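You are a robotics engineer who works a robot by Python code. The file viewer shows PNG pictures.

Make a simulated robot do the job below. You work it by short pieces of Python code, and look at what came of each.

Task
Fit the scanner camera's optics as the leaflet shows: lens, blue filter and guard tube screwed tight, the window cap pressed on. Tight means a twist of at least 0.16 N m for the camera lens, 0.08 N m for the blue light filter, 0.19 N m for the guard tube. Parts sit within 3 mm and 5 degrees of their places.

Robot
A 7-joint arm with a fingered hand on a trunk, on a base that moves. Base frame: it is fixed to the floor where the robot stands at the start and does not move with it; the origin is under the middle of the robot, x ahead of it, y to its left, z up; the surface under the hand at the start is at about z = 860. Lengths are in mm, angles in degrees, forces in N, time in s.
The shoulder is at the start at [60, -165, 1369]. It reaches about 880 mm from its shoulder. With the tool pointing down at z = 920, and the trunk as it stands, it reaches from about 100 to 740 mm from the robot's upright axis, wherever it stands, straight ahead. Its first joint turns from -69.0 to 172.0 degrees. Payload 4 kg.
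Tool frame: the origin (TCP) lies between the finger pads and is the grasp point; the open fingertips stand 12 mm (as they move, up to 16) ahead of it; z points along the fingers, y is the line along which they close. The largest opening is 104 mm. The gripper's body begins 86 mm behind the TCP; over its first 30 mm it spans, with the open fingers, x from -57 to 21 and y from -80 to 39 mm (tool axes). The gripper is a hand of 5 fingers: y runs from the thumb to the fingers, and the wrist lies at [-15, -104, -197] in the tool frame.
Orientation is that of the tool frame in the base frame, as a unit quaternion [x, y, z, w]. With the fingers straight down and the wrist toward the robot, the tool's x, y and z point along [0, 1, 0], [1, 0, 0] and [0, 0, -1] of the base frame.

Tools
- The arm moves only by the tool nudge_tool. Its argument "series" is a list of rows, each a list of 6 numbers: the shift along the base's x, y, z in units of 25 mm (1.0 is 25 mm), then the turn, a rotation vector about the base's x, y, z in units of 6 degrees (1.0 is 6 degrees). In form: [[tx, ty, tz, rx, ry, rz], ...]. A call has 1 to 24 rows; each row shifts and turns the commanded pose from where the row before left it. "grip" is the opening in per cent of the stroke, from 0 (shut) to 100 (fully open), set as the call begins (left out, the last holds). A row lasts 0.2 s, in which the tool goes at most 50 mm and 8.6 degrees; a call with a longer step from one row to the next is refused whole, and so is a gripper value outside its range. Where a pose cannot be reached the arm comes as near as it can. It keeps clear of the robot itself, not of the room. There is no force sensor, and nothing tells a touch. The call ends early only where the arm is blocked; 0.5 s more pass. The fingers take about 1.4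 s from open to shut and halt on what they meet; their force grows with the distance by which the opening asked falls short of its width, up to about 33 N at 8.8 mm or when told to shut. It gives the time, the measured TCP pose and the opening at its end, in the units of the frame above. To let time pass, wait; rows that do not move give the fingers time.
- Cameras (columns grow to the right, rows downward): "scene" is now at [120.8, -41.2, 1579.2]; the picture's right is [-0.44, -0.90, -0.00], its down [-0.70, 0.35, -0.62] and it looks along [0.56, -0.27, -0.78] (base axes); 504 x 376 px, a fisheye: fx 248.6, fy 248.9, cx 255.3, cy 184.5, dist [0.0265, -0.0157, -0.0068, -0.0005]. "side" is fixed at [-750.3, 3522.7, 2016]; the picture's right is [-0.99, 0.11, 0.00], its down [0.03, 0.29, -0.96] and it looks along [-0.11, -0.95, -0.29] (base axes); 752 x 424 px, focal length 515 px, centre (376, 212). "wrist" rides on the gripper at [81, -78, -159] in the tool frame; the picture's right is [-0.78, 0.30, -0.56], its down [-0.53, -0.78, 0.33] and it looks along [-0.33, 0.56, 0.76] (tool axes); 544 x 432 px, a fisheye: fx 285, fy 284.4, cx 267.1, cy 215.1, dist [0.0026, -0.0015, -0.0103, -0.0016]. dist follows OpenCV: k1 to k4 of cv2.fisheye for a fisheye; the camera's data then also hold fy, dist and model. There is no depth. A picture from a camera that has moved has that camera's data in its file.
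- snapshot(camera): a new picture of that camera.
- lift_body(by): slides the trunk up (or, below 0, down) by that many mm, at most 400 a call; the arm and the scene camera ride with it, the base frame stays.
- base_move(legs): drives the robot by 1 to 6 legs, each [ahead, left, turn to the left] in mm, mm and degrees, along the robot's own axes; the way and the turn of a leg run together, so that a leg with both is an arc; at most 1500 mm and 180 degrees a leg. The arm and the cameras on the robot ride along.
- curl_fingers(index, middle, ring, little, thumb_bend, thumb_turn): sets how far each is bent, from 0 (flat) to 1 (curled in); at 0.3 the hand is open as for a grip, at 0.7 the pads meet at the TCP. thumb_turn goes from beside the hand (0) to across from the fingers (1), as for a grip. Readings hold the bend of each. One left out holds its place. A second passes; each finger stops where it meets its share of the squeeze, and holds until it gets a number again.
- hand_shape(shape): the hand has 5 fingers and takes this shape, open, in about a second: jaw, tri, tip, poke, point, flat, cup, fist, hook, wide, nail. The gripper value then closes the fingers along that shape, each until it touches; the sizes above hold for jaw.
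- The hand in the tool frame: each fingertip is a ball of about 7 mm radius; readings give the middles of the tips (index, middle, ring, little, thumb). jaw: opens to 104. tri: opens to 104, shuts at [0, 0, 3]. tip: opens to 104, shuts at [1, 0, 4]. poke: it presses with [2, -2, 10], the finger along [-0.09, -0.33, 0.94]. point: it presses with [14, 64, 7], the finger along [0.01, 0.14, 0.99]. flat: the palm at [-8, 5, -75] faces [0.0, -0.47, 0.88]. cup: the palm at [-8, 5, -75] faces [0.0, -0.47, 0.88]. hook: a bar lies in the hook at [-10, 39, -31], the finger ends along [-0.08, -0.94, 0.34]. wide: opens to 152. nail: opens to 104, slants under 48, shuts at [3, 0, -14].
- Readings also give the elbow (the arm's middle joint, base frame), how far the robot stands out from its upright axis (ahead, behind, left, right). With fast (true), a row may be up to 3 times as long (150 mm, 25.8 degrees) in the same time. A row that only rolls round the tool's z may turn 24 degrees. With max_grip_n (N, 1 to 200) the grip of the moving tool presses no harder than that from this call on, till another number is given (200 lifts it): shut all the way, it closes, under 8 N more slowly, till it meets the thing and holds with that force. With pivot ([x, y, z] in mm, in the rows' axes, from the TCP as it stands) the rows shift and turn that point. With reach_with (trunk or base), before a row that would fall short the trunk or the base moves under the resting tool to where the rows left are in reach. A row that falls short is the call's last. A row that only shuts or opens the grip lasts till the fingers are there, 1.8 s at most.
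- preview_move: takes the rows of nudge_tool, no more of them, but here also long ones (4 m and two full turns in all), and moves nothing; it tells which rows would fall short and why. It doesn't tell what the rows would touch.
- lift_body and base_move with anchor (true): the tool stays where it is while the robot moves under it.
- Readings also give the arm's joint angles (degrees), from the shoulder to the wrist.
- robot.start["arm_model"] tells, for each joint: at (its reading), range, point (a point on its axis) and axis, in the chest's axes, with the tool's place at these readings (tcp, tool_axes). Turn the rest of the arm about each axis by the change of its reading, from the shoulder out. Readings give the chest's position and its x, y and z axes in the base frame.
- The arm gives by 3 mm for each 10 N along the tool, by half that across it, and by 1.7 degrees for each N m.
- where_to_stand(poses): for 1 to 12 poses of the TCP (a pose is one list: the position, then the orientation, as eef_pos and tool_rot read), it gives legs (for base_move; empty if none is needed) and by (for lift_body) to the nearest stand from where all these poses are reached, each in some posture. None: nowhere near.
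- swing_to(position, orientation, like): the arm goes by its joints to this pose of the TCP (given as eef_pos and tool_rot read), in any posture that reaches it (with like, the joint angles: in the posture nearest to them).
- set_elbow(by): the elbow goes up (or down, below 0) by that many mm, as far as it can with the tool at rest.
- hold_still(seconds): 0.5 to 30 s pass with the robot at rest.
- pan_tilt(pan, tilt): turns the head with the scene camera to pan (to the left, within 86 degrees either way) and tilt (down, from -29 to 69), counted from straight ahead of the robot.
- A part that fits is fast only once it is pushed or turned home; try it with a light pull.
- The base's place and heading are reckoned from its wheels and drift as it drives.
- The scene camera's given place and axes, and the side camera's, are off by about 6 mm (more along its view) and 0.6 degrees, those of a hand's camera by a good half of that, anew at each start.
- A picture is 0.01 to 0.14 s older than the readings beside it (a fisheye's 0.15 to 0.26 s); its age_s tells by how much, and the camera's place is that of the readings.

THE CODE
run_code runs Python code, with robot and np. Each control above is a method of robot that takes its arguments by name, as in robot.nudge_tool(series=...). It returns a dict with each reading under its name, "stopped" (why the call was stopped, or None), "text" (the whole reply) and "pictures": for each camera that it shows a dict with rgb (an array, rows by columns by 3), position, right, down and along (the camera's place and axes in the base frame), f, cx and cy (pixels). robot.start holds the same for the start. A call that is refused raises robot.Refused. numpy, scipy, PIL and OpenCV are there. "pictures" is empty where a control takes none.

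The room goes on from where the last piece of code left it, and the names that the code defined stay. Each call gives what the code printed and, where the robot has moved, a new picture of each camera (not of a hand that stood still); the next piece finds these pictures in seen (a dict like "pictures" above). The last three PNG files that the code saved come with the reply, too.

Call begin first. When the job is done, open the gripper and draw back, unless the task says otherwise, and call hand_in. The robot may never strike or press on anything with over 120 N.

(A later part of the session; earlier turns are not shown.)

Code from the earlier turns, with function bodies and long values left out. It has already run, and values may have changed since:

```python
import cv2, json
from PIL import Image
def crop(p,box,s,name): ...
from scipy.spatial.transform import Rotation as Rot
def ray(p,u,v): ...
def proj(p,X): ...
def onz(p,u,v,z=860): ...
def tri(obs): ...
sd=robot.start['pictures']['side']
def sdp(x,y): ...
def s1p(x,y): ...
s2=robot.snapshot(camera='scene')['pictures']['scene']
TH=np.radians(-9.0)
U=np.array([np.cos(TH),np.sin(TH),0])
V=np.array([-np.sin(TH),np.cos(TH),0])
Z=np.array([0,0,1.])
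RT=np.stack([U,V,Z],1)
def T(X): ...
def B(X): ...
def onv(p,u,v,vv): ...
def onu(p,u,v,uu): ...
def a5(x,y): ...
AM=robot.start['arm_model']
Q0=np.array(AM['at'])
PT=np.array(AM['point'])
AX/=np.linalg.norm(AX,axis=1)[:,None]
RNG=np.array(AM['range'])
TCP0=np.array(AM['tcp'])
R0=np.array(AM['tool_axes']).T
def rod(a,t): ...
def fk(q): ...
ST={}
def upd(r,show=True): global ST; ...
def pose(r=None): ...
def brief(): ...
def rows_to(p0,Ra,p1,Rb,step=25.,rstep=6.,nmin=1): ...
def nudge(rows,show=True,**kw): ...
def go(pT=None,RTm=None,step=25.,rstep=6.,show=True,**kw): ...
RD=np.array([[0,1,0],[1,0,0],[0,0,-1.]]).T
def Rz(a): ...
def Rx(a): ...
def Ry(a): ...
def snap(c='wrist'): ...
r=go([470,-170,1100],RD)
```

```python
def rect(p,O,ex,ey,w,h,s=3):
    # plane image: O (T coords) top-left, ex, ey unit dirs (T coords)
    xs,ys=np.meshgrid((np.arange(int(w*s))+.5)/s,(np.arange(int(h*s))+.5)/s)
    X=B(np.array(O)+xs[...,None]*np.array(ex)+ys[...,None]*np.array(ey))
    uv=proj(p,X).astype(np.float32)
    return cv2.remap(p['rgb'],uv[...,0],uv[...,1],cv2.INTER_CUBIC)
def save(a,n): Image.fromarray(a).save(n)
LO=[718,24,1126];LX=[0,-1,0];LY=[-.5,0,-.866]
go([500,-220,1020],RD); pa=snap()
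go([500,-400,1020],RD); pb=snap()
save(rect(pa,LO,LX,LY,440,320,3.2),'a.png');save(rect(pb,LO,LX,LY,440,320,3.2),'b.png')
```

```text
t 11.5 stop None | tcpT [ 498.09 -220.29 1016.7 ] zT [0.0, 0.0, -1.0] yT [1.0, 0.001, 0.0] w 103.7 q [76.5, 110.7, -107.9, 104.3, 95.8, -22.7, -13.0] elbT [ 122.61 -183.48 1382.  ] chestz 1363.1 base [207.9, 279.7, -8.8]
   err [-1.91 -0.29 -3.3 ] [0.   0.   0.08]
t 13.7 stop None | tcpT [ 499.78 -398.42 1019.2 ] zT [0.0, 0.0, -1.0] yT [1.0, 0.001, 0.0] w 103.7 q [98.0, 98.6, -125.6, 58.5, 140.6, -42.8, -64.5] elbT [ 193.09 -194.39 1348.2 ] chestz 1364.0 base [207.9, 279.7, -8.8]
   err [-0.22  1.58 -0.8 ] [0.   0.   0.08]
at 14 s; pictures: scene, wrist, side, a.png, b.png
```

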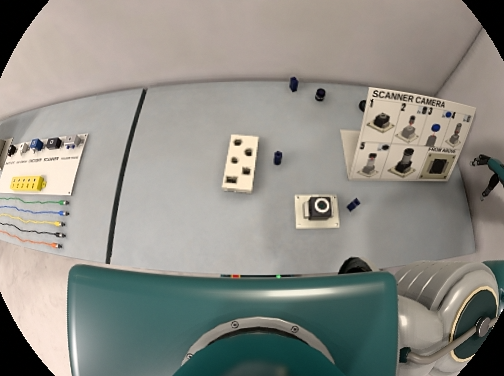

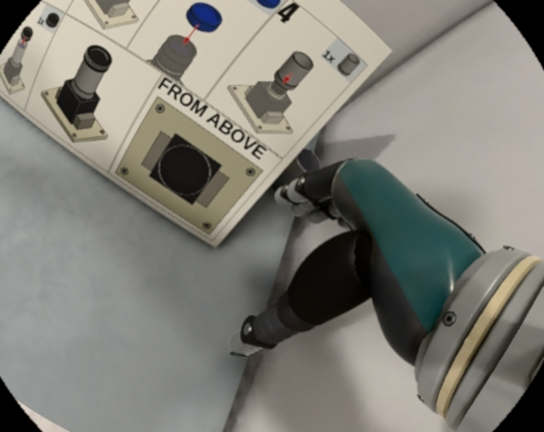

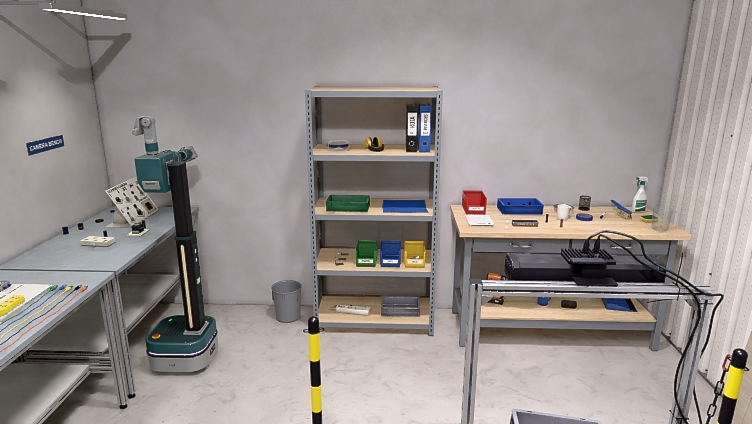

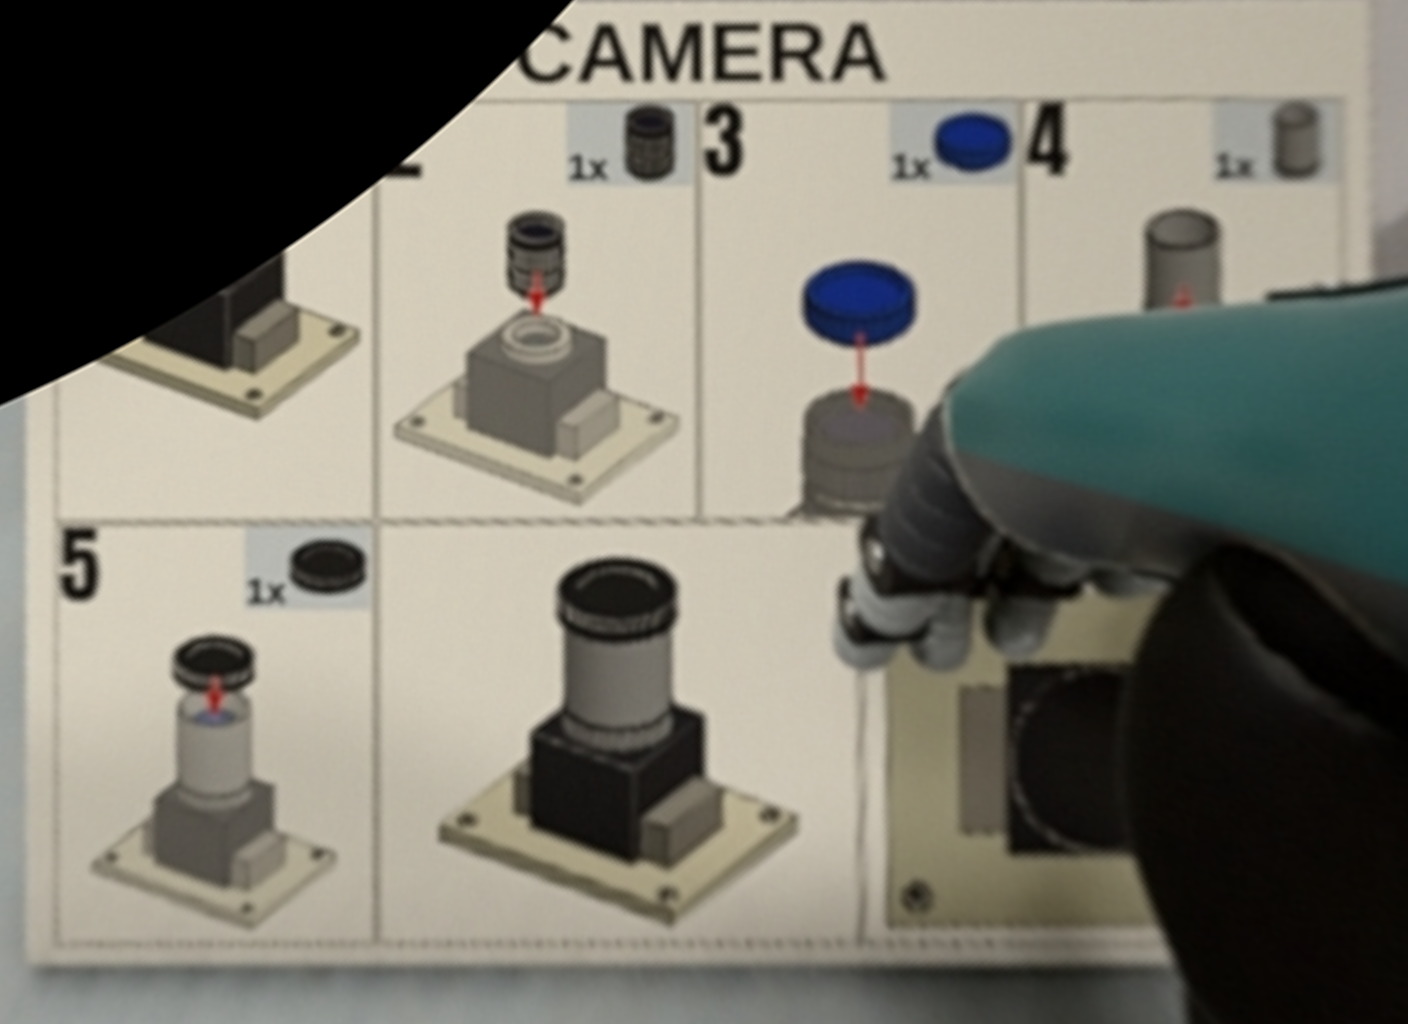

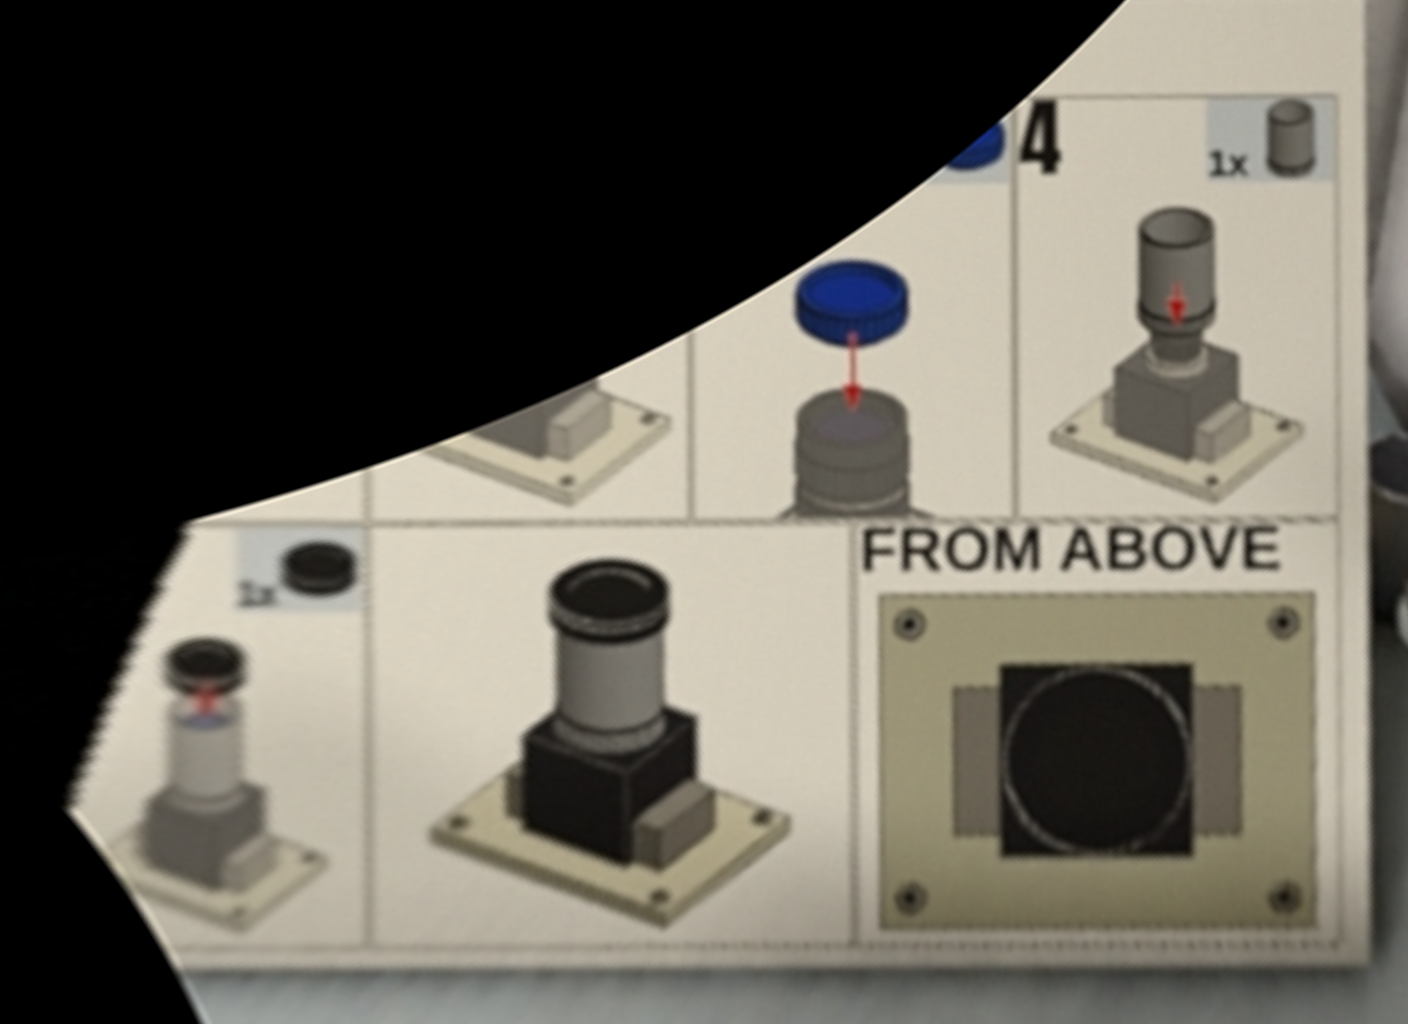

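```python
go([500,-250,1200],RD)
go([830,-100,1190],RD); pa=snap()
go([830,-330,1190],RD); pb=snap()
crop(pa,(0,0,544,432),2.5,'a.png');crop(pb,(0,0,544,432),2.5,'b.png')
```

```text
t 16.3 stop None | tcpT [ 499.29 -251.49 1202.3 ] zT [0.0, 0.0, -1.0] yT [1.0, 0.001, 0.0] w 103.7 q [89.0, 116.6, -84.0, 103.3, 100.4, -58.9, -15.0] elbT [  88.78 -172.54 1374.1 ] chestz 1368.6 base [207.9, 279.7, -8.8]
   err [-0.71 -1.49  2.3 ] [0.   0.   0.08]
t 19.9 stop None | tcpT [ 832.74  -99.66 1190.9 ] zT [-0.0, 0.003, -1.0] yT [1.0, -0.007, -0.0] w 103.7 q [86.4, 60.5, -80.4, 69.9, 79.0, -59.1, 11.7] elbT [ 408.21 -141.18 1362.5 ] chestz 1370.4 base [207.9, 279.7, -8.8]
   err [2.74 0.34 0.9 ] [ 0.16  0.01 -0.41]
t 22.1 stop None | tcpT [ 831.05 -276.9  1190.2 ] zT [-0.003, -0.0, -1.0] yT [1.0, 0.004, -0.003] w 103.7 q [90.9, 44.3, -69.2, 7.3, 92.4, -64.3, -42.1] elbT [ 478.46  -82.27 1380.6 ] chestz 1369.0 base [207.9, 279.7, -8.8]
   err [ 1.05 53.1   0.2 ] [-0.01  0.16  0.24]
at 22 s; pictures: scene, wrist, side, a.png, b.png
```

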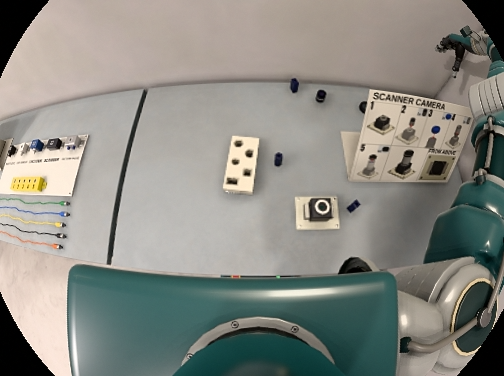

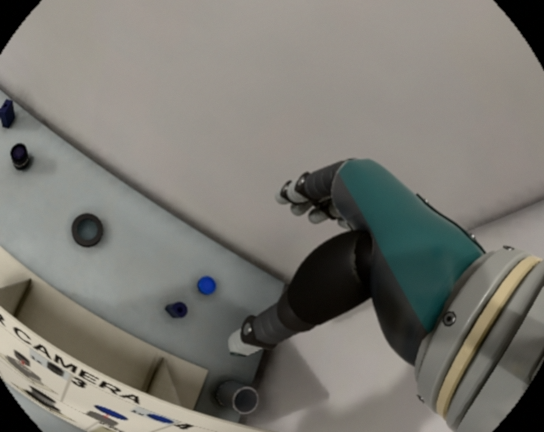

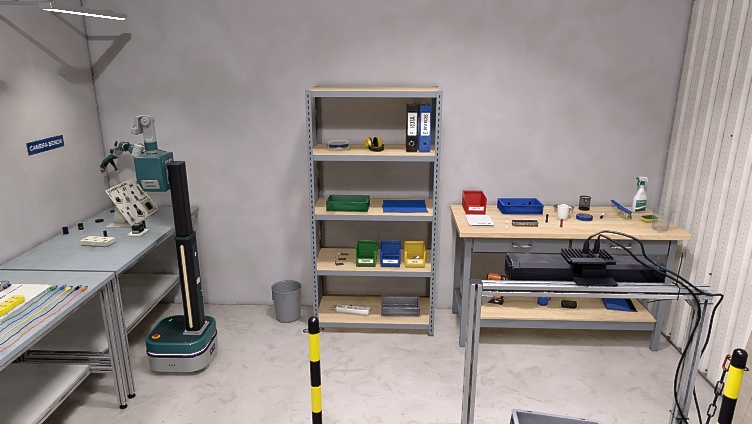

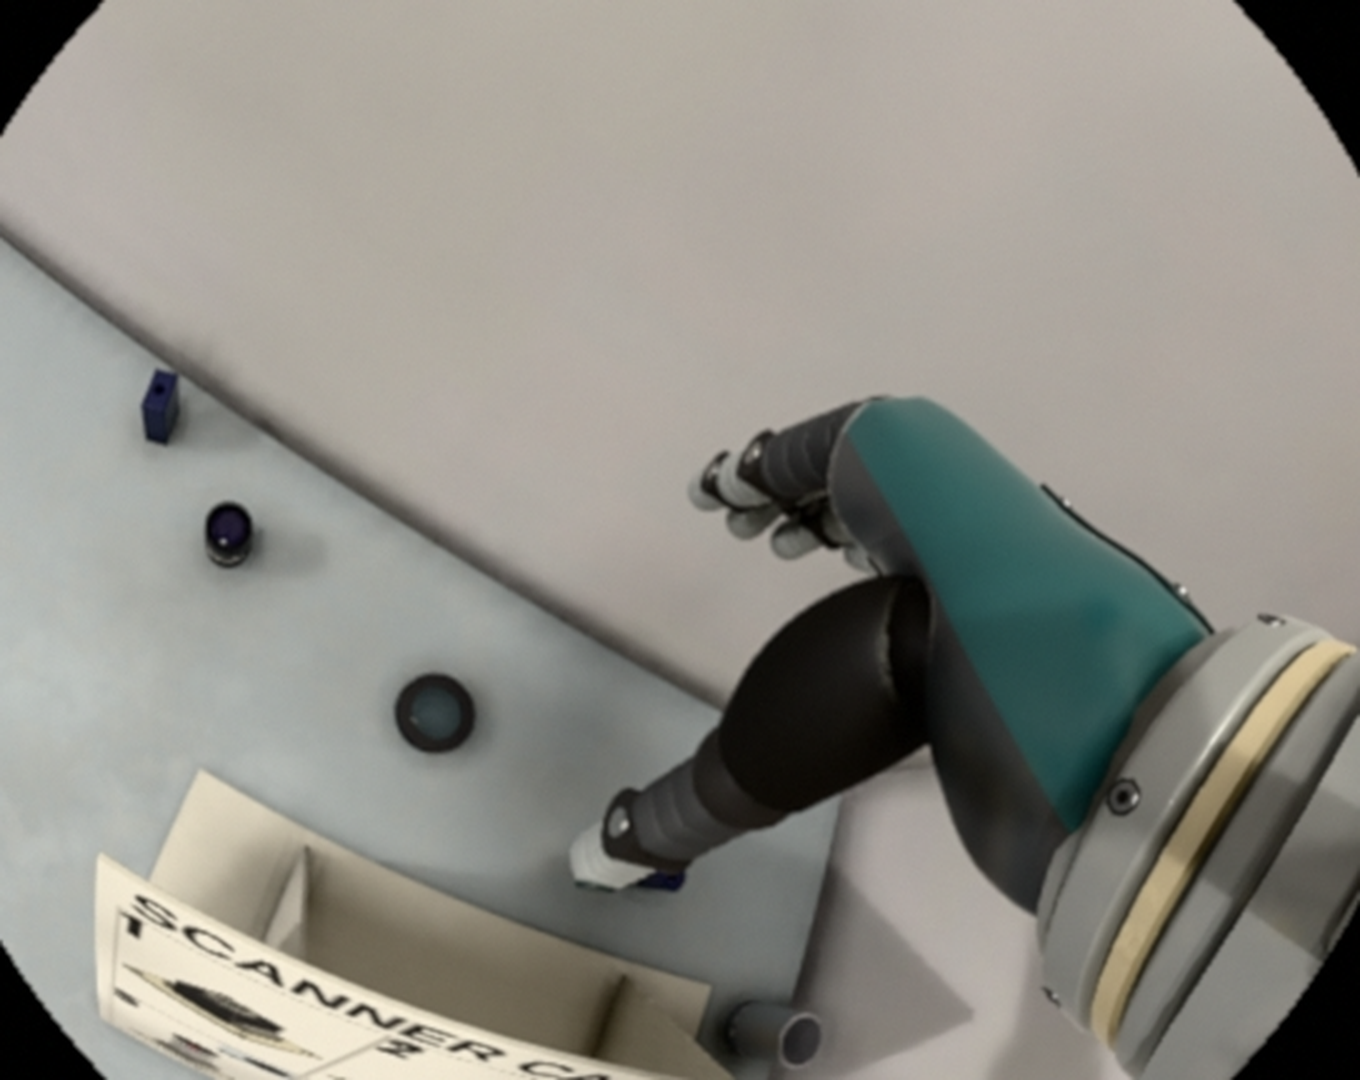

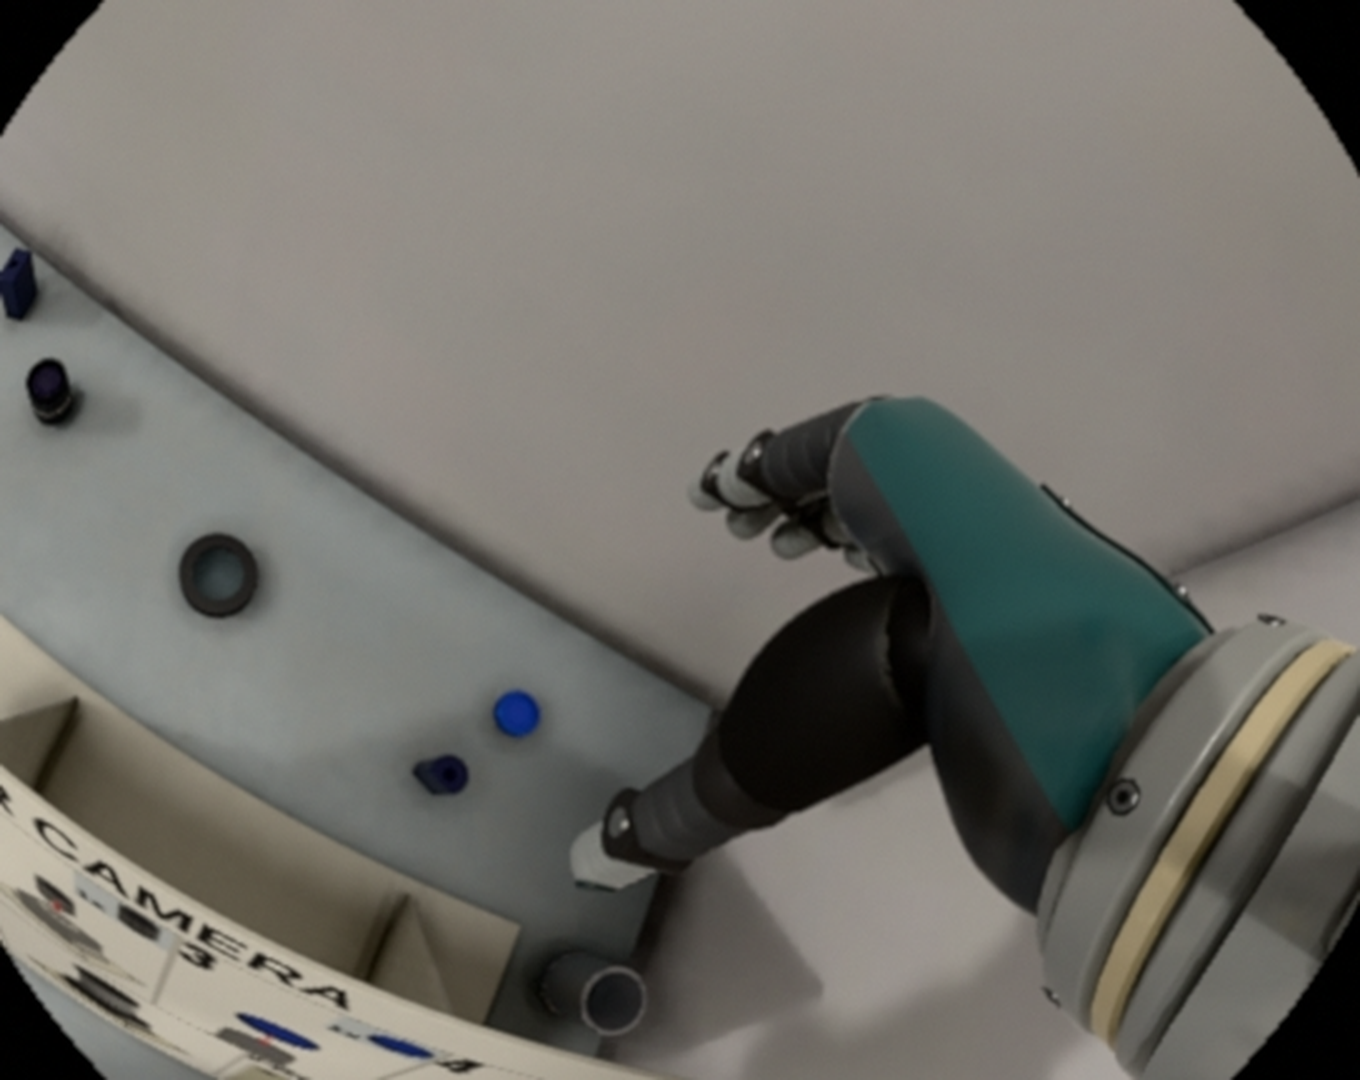

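```python
def t2(a,b):
    X,e=tri([(pa,*s1p(*a)),(pb,*s1p(*b))]); return T(X),np.round(np.abs(e).max(),1)
for n,(a,b) in dict(lenstop=((229,527),(47,382)),cap=((435,713),(219,575)),pegtop=((162,388),(18,265)),tubetop=((800,1038),(614,1000)),standR=((711,988),(520,925)),gusL=((307,848),(77,698)),gusR=((624,976),(408,897))).items(): print(n,t2(a,b))
for n,(u,v,z) in dict(filt=(517,714,868),pegtop=(451,774,915),pegbot=(432,773,860),corner=(712,712,860),back1=(400,512,860),back2=(100,310,860),right1=(640,930,860),right2=(600,1050,860),tubebot=(570,985,860)).items(): print(n,T(onz(pb,*s1p(u,v),z)))
print('standL',T(onz(pa,*s1p(201,769),863)),'leafTL',T(onz(pa,*s1p(99,853),1120)))
save(rect(pb,[1000,200,860],[0,-1,0],[-1,0,0],760,340,2),'a.png')
save(rect(pa,[1000,200,860],[0,-1,0],[-1,0,0],760,340,2),'b.png')
print(ST['text'])
```

```text
lenstop (array([898.85,  74.44, 887.84]), np.float64(1.1))
cap (array([ 871.6 , -112.81,  858.5 ]), np.float64(0.7))
pegtop (array([951.27, 175.41, 892.31]), np.float64(1.0))
tubetop (array([ 728.59, -463.71,  925.07]), np.float64(0.9))
standR (array([ 754.85, -408.26,  864.43]), np.float64(0.1))
gusL (array([745.22, -71.64, 857.04]), np.float64(0.4))
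gusR (array([ 743.54, -327.2 ,  859.28]), np.float64(0.8))
filt [ 895.09 -344.27  868.  ]
pegtop [ 825.22 -306.1   915.  ]
pegbot [ 828.75 -307.52  860.  ]
corner [ 980.58 -506.23  860.  ]
back1 [ 985.89 -198.42  860.  ]
back2 [977.82 100.37 860.  ]
right1 [ 783.58 -506.08  860.  ]
right2 [ 680.03 -508.5   860.  ]
tubebot [ 724.14 -464.74  860.  ]
standL [757.73  13.21 863.  ] leafTL [ 715.39   15.59 1120.  ]
time: 22.1
eef_pos: [777.5, -403.5, 1190.2]
tool_rot: [0.759, 0.651, -0.001, -0.001]
gripper_width: 103.7
shape: jaw
bend: [0.3, 0.3, 0.3, 0.3, 0.3, 0.97]
fingertips: [[6.4, 57.5, 2.3], [-10.8, 59.4, 4.0], [-27.8, 58.6, -0.1], [-42.8, 57.4, -19.5], [0.4, -59.4, 2.2]]
joint angles: [90.9, 44.3, -69.2, 7.3, 92.4, -64.3, -42.1]
elbow: [459.7, -156.1, 1380.6]
out of reach, approached as far as the arm can: row 8 (row 8: the arm is stretched; short by 11.0 mm and 0.0 degrees)
joints allow a turn about the tool's z of: [0.0, 0.0]
trunk travel left (down, up): [-863.0, 47.0]
robot x, y, heading: [207.9, 279.7, -8.8]
stands out: [742.0, 240.0, 240.0, 658.0]
chest position: [207.7, 273.2, 1369.0]
chest axes: [[0.9891, -0.1471, -0.0027], [0.1471, 0.9891, 0.0043], [0.002, -0.0047, 1.0]]
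head pan, tilt: [0.0, 68.8]
at 22 s; pictures: a.png, b.png
```

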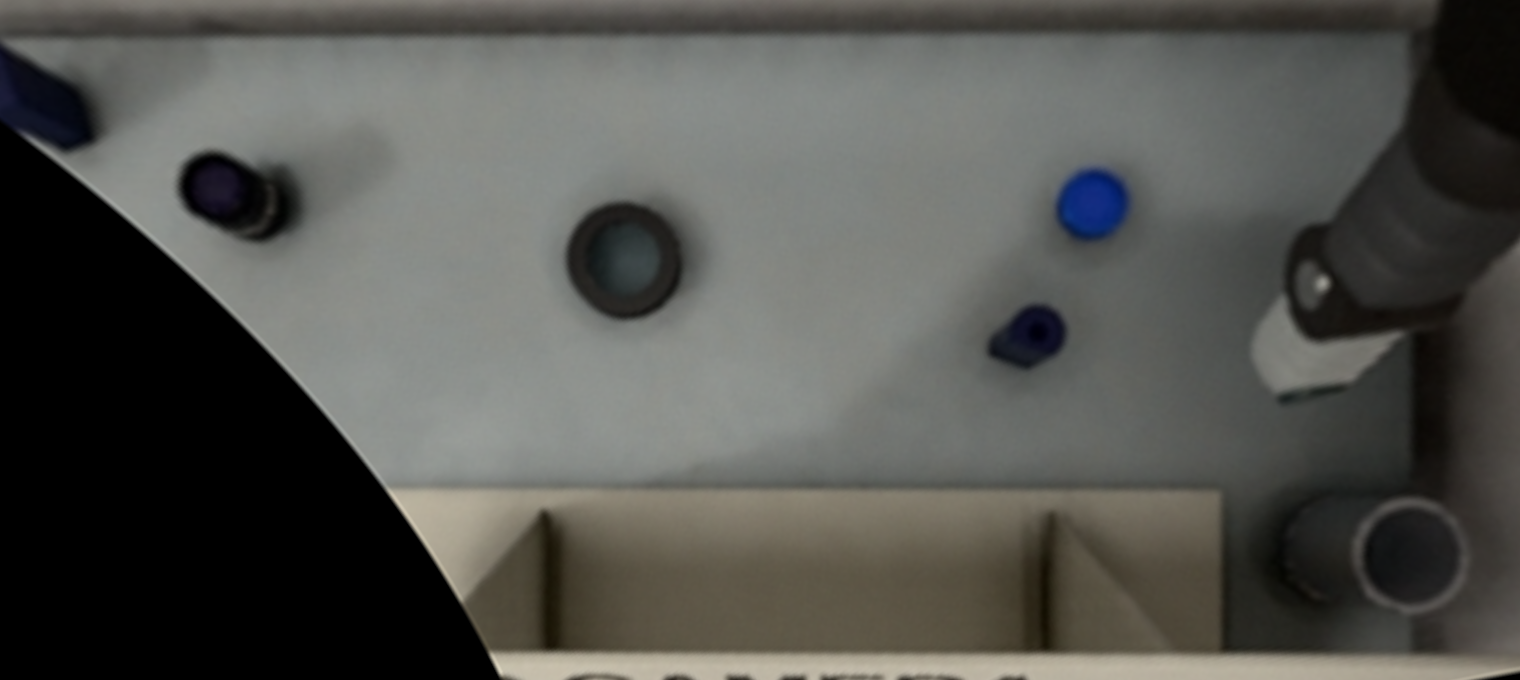

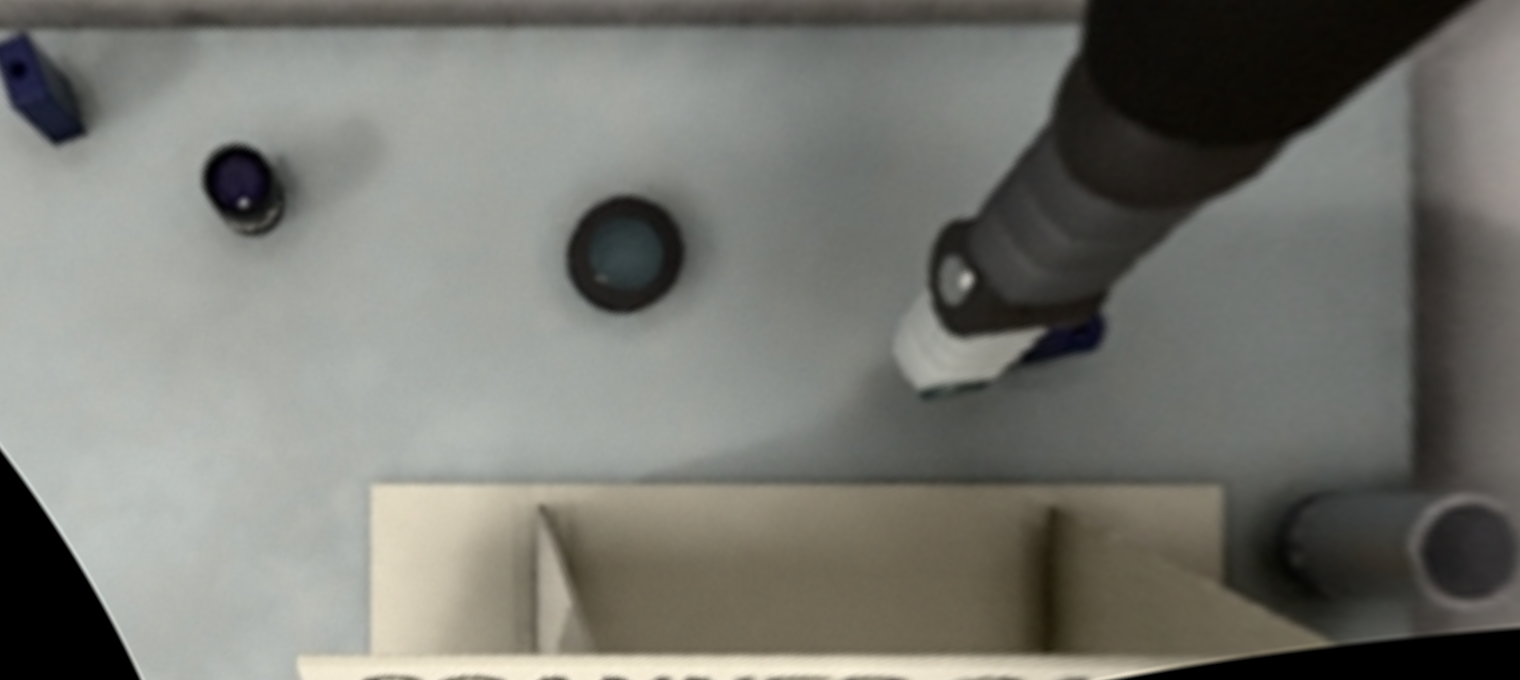

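```python
def chest(r=None):
    r=r or ST; return np.array(r['chest position']),np.array(r['chest axes']).T
def fkw(q,r=None):
    c,Rc=chest(r); p,R,P,A=fk(q); return c+Rc@p,Rc@R,P@Rc.T+c,A@Rc.T
go([760,-150,1200],RD)
upd(robot.pan_tilt(pan=-45,tilt=35)); upd(robot.hold_still(seconds=.5))
sc=snap('scene')
p,R,P,A=fkw(ST['joint angles']); print(p-pose()[0],P[3],ST['elbow'])
def overlay(p,pts,s=2.5,box=None,col=(255,0,0),rad=None):
    box=box or (0,0,p['rgb'].shape[1],p['rgb'].shape[0])
    im=np.array(Image.fromarray(p['rgb']).crop(box).resize((int((box[2]-box[0])*s),int((box[3]-box[1])*s)),Image.BICUBIC))
    for X in pts:
        uv=(proj(p,X)-np.array(box[:2])+.5)*s-.5
        if np.all(np.abs(uv)<1e4): cv2.circle(im,(int(round(uv[0])),int(round(uv[1]))),rad or 1,col,-1)
    return im
def sph(p,c,r,n=60):
    d=c-p['position'];L=np.linalg.norm(d);d=d/L;a=np.cross(d,Z);a/=np.linalg.norm(a);b=np.cross(d,a)
    return [c+r*(a*np.cos(t)+b*np.sin(t)) for t in np.linspace(0,2*np.pi,n)]
pts=[]
for c in [P[2],P[3],P[4],P[5],P[6]]: pts+=sph(sc,c,50)+[c]
pts+=sph(sc,p+R@[81,-78,-159],20)
save(overlay(sc,pts,3),'a.png')
```

```text
t 24.6 stop None | tcpT [ 755.43 -147.24 1200.1 ] zT [-0.003, 0.003, -1.0] yT [1.0, -0.006, -0.003] w 103.7 q [83.4, 74.7, -76.4, 82.1, 81.6, -60.4, 9.2] elbT [ 330.1  -178.56 1362.5 ] chestz 1370.5 base [207.9, 279.7, -8.8]
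   err [-4.57  2.76  0.1 ] [ 0.15  0.17 -0.33]
t 26.2 stop None | tcpT [ 755.55 -147.32 1200.  ] zT [-0.003, 0.003, -1.0] yT [1.0, -0.006, -0.003] w 103.7 q [83.4, 74.6, -76.4, 82.1, 81.6, -60.4, 9.2] elbT [ 330.1  -178.56 1362.5 ] chestz 1370.5 base [207.9, 279.7, -8.8]
t 26.7 stop None | tcpT [ 755.55 -147.32 1200.  ] zT [-0.003, 0.003, -1.0] yT [1.0, -0.006, -0.003] w 103.7 q [83.4, 74.6, -76.4, 82.1, 81.6, -60.4, 9.2] elbT [ 330.1  -178.56 1362.5 ] chestz 1370.5 base [207.9, 279.7, -8.8]
[2.79 5.26 1.28] [ 304.06 -228.58 1362.11] [298.1, -228.0, 1362.5]
at 27 s; pictures: scene, wrist, side, a.png
```

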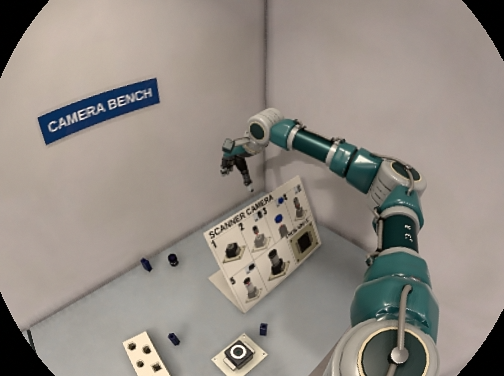

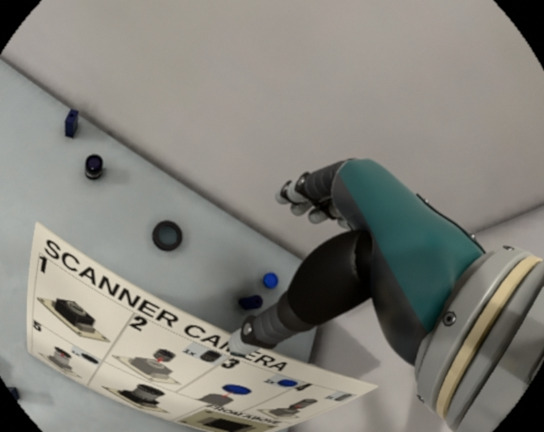

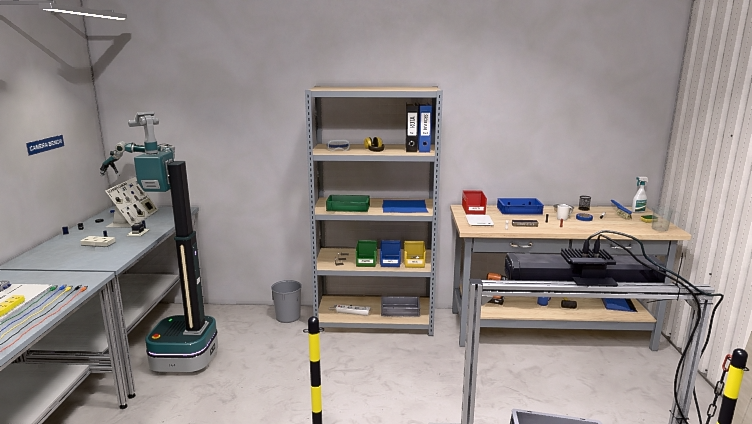

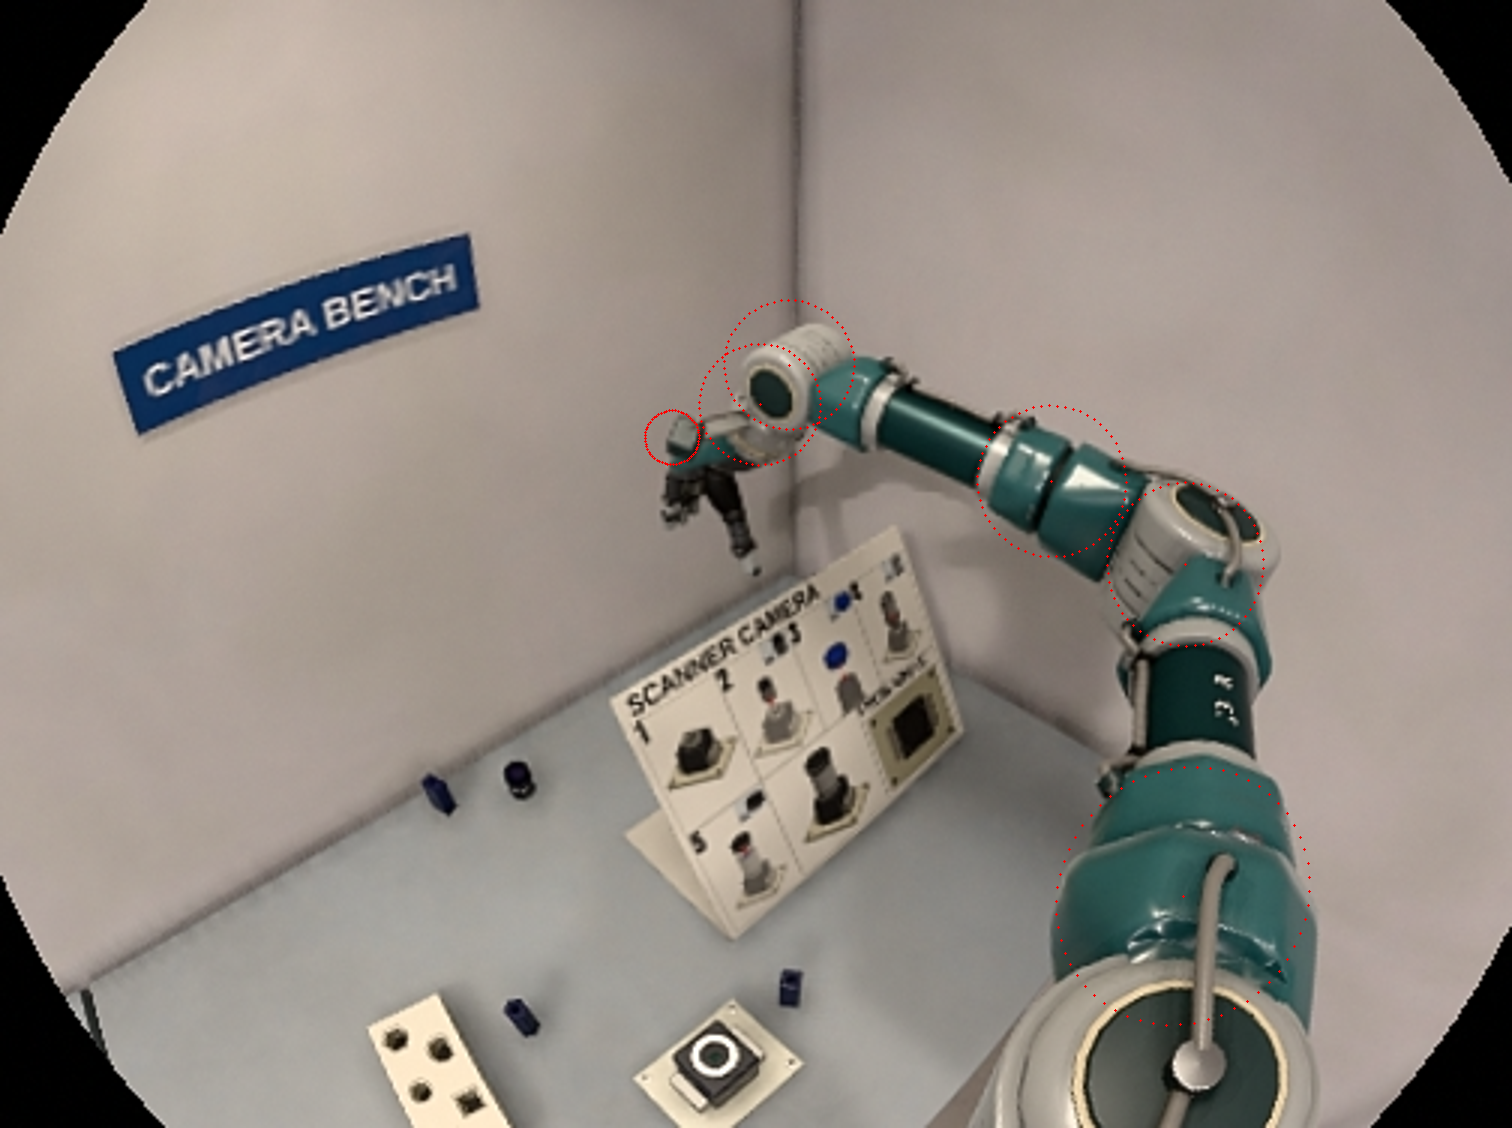

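```python
from scipy.optimize import least_squares, minimize
def boxd(X,c,h,R=np.eye(3)):
    q=np.abs((X-c)@R)-h
    return np.linalg.norm(np.maximum(q,0),axis=-1)+np.minimum(q.max(-1),0)
def cyld(X,c,r,z0,z1):
    a=np.hypot(X[...,0]-c[0],X[...,1]-c[1])-r; b=np.abs(X[...,2]-(z0+z1)/2)-(z1-z0)/2
    return np.hypot(np.maximum(a,0),np.maximum(b,0))+np.minimum(np.maximum(a,b),0)
OFF=np.zeros(3)  # odometry shift of the bench
LR=np.array([[.5,0,.866],[0,1,0],[.866,0,-.5]]).T
PEGS={'pegF':(827,-307,15,915),'pegL':(945,172,22,912),'pegC':(455,15,18,912),'pegB':(604,232,16,912)}
def env(X):
    X=X-OFF; d={}
    d['leaf']=boxd(X,np.array([640.,-197,989]),np.array([152,212,4.]),LR)
    d['foot']=boxd(X,np.array([658.,-197,862]),np.array([100,212,3.]))
    for n,v in (('gL',-72),('gR',-327)):
        d[n]=np.maximum.reduce([np.abs(X[...,1]-v)-3,(X[...,0]-746)*.975+(X[...,2]-860)*.22,-((X[...,0]-563)*.866-(X[...,2]-860)*.5)])
    d['back']=982-X[...,0]; d['right']=X[...,1]+510
    for n,(u,v,r,z) in PEGS.items(): d[n]=cyld(X,(u,v),r,860,z)
    d['block']=boxd(X,np.array([590.,345,875]),np.array([100,50,15.]))
    return d
def seg(a,b,n): return [np.array(a,float)+(np.array(b,float)-np.array(a,float))*t for t in np.linspace(0,1,n)]
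def handsph(w=60,shape='jaw'):
    S=[];h=w/2+7
    def add(ps,r,n):
        for p in ps: S.append((p,r,n))
    for x in (6,-11,-28,-45):
        tip=[x,h,3] if (shape=='jaw' or x==6 or (shape=='tri' and x==-11)) else [x,20,-35]
        mid=[x,max(h*.6+28,45),-35]; kn=[x,42,-78]
        add(seg(tip,mid,4),9,'fing'); add(seg(mid,kn,3),13,'fing'); add(seg(kn,[x*.8-3,-30,-130],5),17,'palm')
    add(seg([0,-h,2],[0,-h*.5-25,-45],4),10,'thumb'); add(seg([0,-h*.5-25,-45],[-3,-48,-100],4),19,'thumb')
    add(seg([-15,-45,-118],[-15,-71,-153],3),38,'flange')
    add([np.array([81,-78,-159.]),np.array([86,-88,-171.])],22,'cam'); add(seg([70,-85,-168],[15,-80,-165],4),15,'cam')
    return np.array([s[0] for s in S]),np.array([s[1] for s in S],float),[s[2] for s in S]
def armsph(q,c,Rc,HS):
    p,R,P,A=fk(q); p=c+Rc@p;R=Rc@R;P=P@Rc.T+c;A=A@Rc.T
    pts=seg(P[1],P[3],7)+seg(P[3],P[4],3)+seg(P[4],P[5],12)+[P[5]+15*A[5],P[5]-15*A[5],P[6]]
    rs=[55]*7+[58,52,48]+[45]*12+[40,40,38]; nm=['upper']*7+['elbow']*3+['fore']*12+['wrist']*3
    return p,R,np.vstack([pts,HS[0]@R.T+p]),np.r_[rs,HS[1]],nm+HS[2]
def clear(q,c,Rc,HS,n=4):
    p,R,X,r,nm=armsph(q,c,Rc,HS); out={}
    for k,d in env(X).items():
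        d=d-r
        for i in np.argsort(d)[:25]:
            key=nm[i]+'-'+k; out[key]=min(out.get(key,1e9),round(float(d[i])))
    return sorted(out.items(),key=lambda x:x[1])[:n]
def chestT(r=None):
    c,Rc=chest(r); return T(c),RT.T@Rc
def clr(w=None,shape=None,n=4):
    c,Rc=chestT(); q=np.array(ST['joint angles']); p,R=pose()
    c=c+T(p)-(c+Rc@fk(q)[0])
    return clear(q,c,Rc,handsph(w or ST['gripper_width'],shape or ST['shape']),n)
def ik(pT,Rt,c,Rc,q0,wq=0.02,elb=None):
    def f(q):
        p,R,P,A=fk(q)
        e=np.r_[c+Rc@p-pT,200*Rot.from_matrix(Rc@R@Rt.T).as_rotvec(),wq*(q-q0)]
        if elb is not None: e=np.r_[e,.02*((c+Rc@P[3])[2]-elb)]
        return e
    s=least_squares(f,np.clip(q0,RNG[:,0]+1,RNG[:,1]-1),bounds=(RNG[:,0],RNG[:,1]))
    return s.x,np.linalg.norm(s.fun[:6])
print(clr())
for bu,bv,cz in [(30,309,1370),(-30,309,1300),(30,400,1300)]:
    c=np.array([bu,bv-6,cz]);print(c)
    for sgn in (1,-1):
        q=np.array([60,100,-90,110,90,-40,0.])
        for a in range(0,200,30):
            q,e=ik(np.array([460,125,970.]),Rz(sgn*a)@RD,c,np.eye(3),q)
            print(sgn*a,q.round(),round(e,1))
```

```text
[('thumb-gL', 54), ('flange-gL', 63), ('thumb-leaf', 67), ('palm-gL', 77)]
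[  30  303 1370]
0 [ 42.  65. -78. 126.  18. -63.  76.] 0.0
30 [ 50.  71. -84. 121.  37. -38.  40.] 0.0
60 [ 50.  70. -81. 111.  83. -34. -26.] 0.0
90 [ 51.  63. -75. 101. 105. -54. -69.] 0.0
120 [ 55.  55. -76.  91. 108. -75. -94.] 0.0
150 [  60.   47.  -80.   85.  105.  -91. -115.] 0.0
180 [  64.   41.  -86.   84.   98. -102. -136.] 0.0
0 [ 42.  65. -78. 126.  18. -63.  76.] 0.0
-30 [ 39.  55. -74. 125.  16. -90. 100.] 0.0
-60 [  37.   44.  -67.  119.   19. -112.  120.] 0.0
-90 [  59.   40.  -89.  109.   49. -115.  159.] 0.0
-120 [  58.   39.  -82.   96.   64. -115.  172.] 27.3
-150 [  58.   35.  -76.   74.   78. -115.  172.] 82.4
-180 [  71.    7. -147.   15.  149. -115.  172.] 105.7
[ -30  303 1300]
0 [ 58.  63. -78. 122.  34. -66.  69.] 0.0
30 [ 61.  68. -80. 117.  56. -45.  27.] 0.0
60 [ 58.  66. -74. 106.  91. -47. -28.] 0.0
90 [ 59.  59. -70.  94. 107. -66. -66.] 0.0
120 [ 63.  50. -71.  83. 111. -86. -92.] 0.0
150 [  67.   42.  -76.   75.  107. -102. -116.] 0.0
180 [  71.   36.  -81.   74.  100. -112. -139.] 0.0
0 [ 58.  63. -78. 122.  34. -66.  69.] 0.0
-30 [ 56.  54. -76. 121.  30. -92.  96.] 0.0
-60 [  55.   43.  -72.  114.   32. -114.  118.] 0.0
-90 [  73.   38.  -91.  103.   59. -115.  154.] 0.0
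-120 [  77.   34.  -94.   88.   77. -115.  172.] 14.3
-150 [ 104.   17. -147.   71.  134.  -88.  172.] 37.9
-180 [  96.   19. -147.   51.  150.  -98.  172.] 84.0
[  30  394 1300]
0 [ 58.  84. -84. 129.  35. -51.  65.] 0.0
30 [ 59.  86. -84. 121.  68. -33.  12.] 0.0
60 [ 58.  83. -79. 110. 107. -42. -47.] 0.0
90 [ 59.  75. -76.  99. 117. -64. -79.] 0.0
120 [  63.   66.  -77.   90.  116.  -84. -102.] 0.0
150 [  67.   58.  -80.   86.  110. -100. -122.] 0.0
180 [  70.   53.  -84.   88.  100. -110. -143.] 0.0
0 [ 58.  84. -84. 129.  35. -51.  65.] 0.0
-30 [ 57.  75. -82. 131.  30. -79.  96.] 0.0
-60 [  57.   64.  -79.  126.   36. -103.  121.] 0.0
-90 [  64.   56.  -83.  117.   52. -115.  148.] 0.0
-120 [  73.   53.  -90.  105.   72. -115.  172.] 6.8
-150 [  72.   51.  -88.   85.   88. -115.  172.] 63.3
-180 [ 102.   38. -147.   69.  140.  -92.  172.] 81.2
at 27 s; pictures: none, as the robot has not moved
```

```python
go([590,0,1200],RD)
upd(robot.base_move(legs=[[-140,0,0]]))
upd(robot.pan_tilt(pan=-22,tilt=55))
def view(c='wrist',wait=.6):
    upd(robot.hold_still(seconds=wait),False); p=snap(c); p['st']=ST; return p
go([470,60,1050],RD)
CAL=[]
go([480,95,990],RD); CAL.append(view()); print(clr())
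crop(CAL[0],(100,130,400,400),4,'a.png')
```

```text
t 29.6 stop None | tcpT [ 592.3     1.88 1200.6 ] zT [0.002, -0.001, -1.0] yT [1.0, 0.006, 0.002] w 103.7 q [79.8, 92.6, -73.9, 132.0, 68.9, -66.2, 44.4] elbT [ 225.7  -197.02 1375.8 ] chestz 1368.9 base [207.9, 279.7, -8.8]
   err [2.3  1.88 0.6 ] [-0.07 -0.09  0.33]
t 31.6 stop None | tcpT [ 450.08    0.41 1199.4 ] zT [0.004, -0.001, -1.0] yT [1.0, 0.001, 0.004] w 103.7 q [79.8, 92.6, -73.9, 132.0, 68.9, -66.2, 44.4] elbT [  87.74 -199.83 1371.6 ] chestz 1370.0 base [66.2, 298.6, -8.5]
t 32.9 stop None | tcpT [ 449.96    0.5  1199.5 ] zT [0.004, -0.001, -1.0] yT [1.0, 0.001, 0.004] w 103.7 q [79.8, 92.7, -73.9, 132.0, 68.9, -66.2, 44.4] elbT [  87.74 -199.83 1371.6 ] chestz 1370.0 base [66.0, 298.7, -8.5]
t 34.7 stop None | tcpT [ 469.17   58.82 1051.5 ] zT [0.004, -0.001, -1.0] yT [1.0, 0.001, 0.004] w 103.7 q [62.4, 78.5, -84.9, 129.0, 36.5, -57.5, 67.0] elbT [ 158.31 -186.43 1329.6 ] chestz 1370.5 base [66.1, 298.6, -8.5]
   err [-0.83 -1.18  1.5 ] [-0.06 -0.25  0.08]
t 36.4 stop None | tcpT [481.78  93.01 986.1 ] zT [0.0, 0.0, -1.0] yT [1.0, -0.001, 0.0] w 103.7 q [58.3, 68.2, -90.2, 122.4, 25.3, -57.2, 75.8] elbT [ 203.46 -168.45 1291.  ] chestz 1370.6 base [66.1, 298.6, -8.5]
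   err [ 1.78 -1.99 -3.9 ] [ 0.    0.   -0.08]
[('fing-leaf', 77), ('thumb-pegC', 88), ('fing-pegC', 94), ('fing-gL', 104)]
at 37 s; pictures: scene, wrist, side, a.png
```

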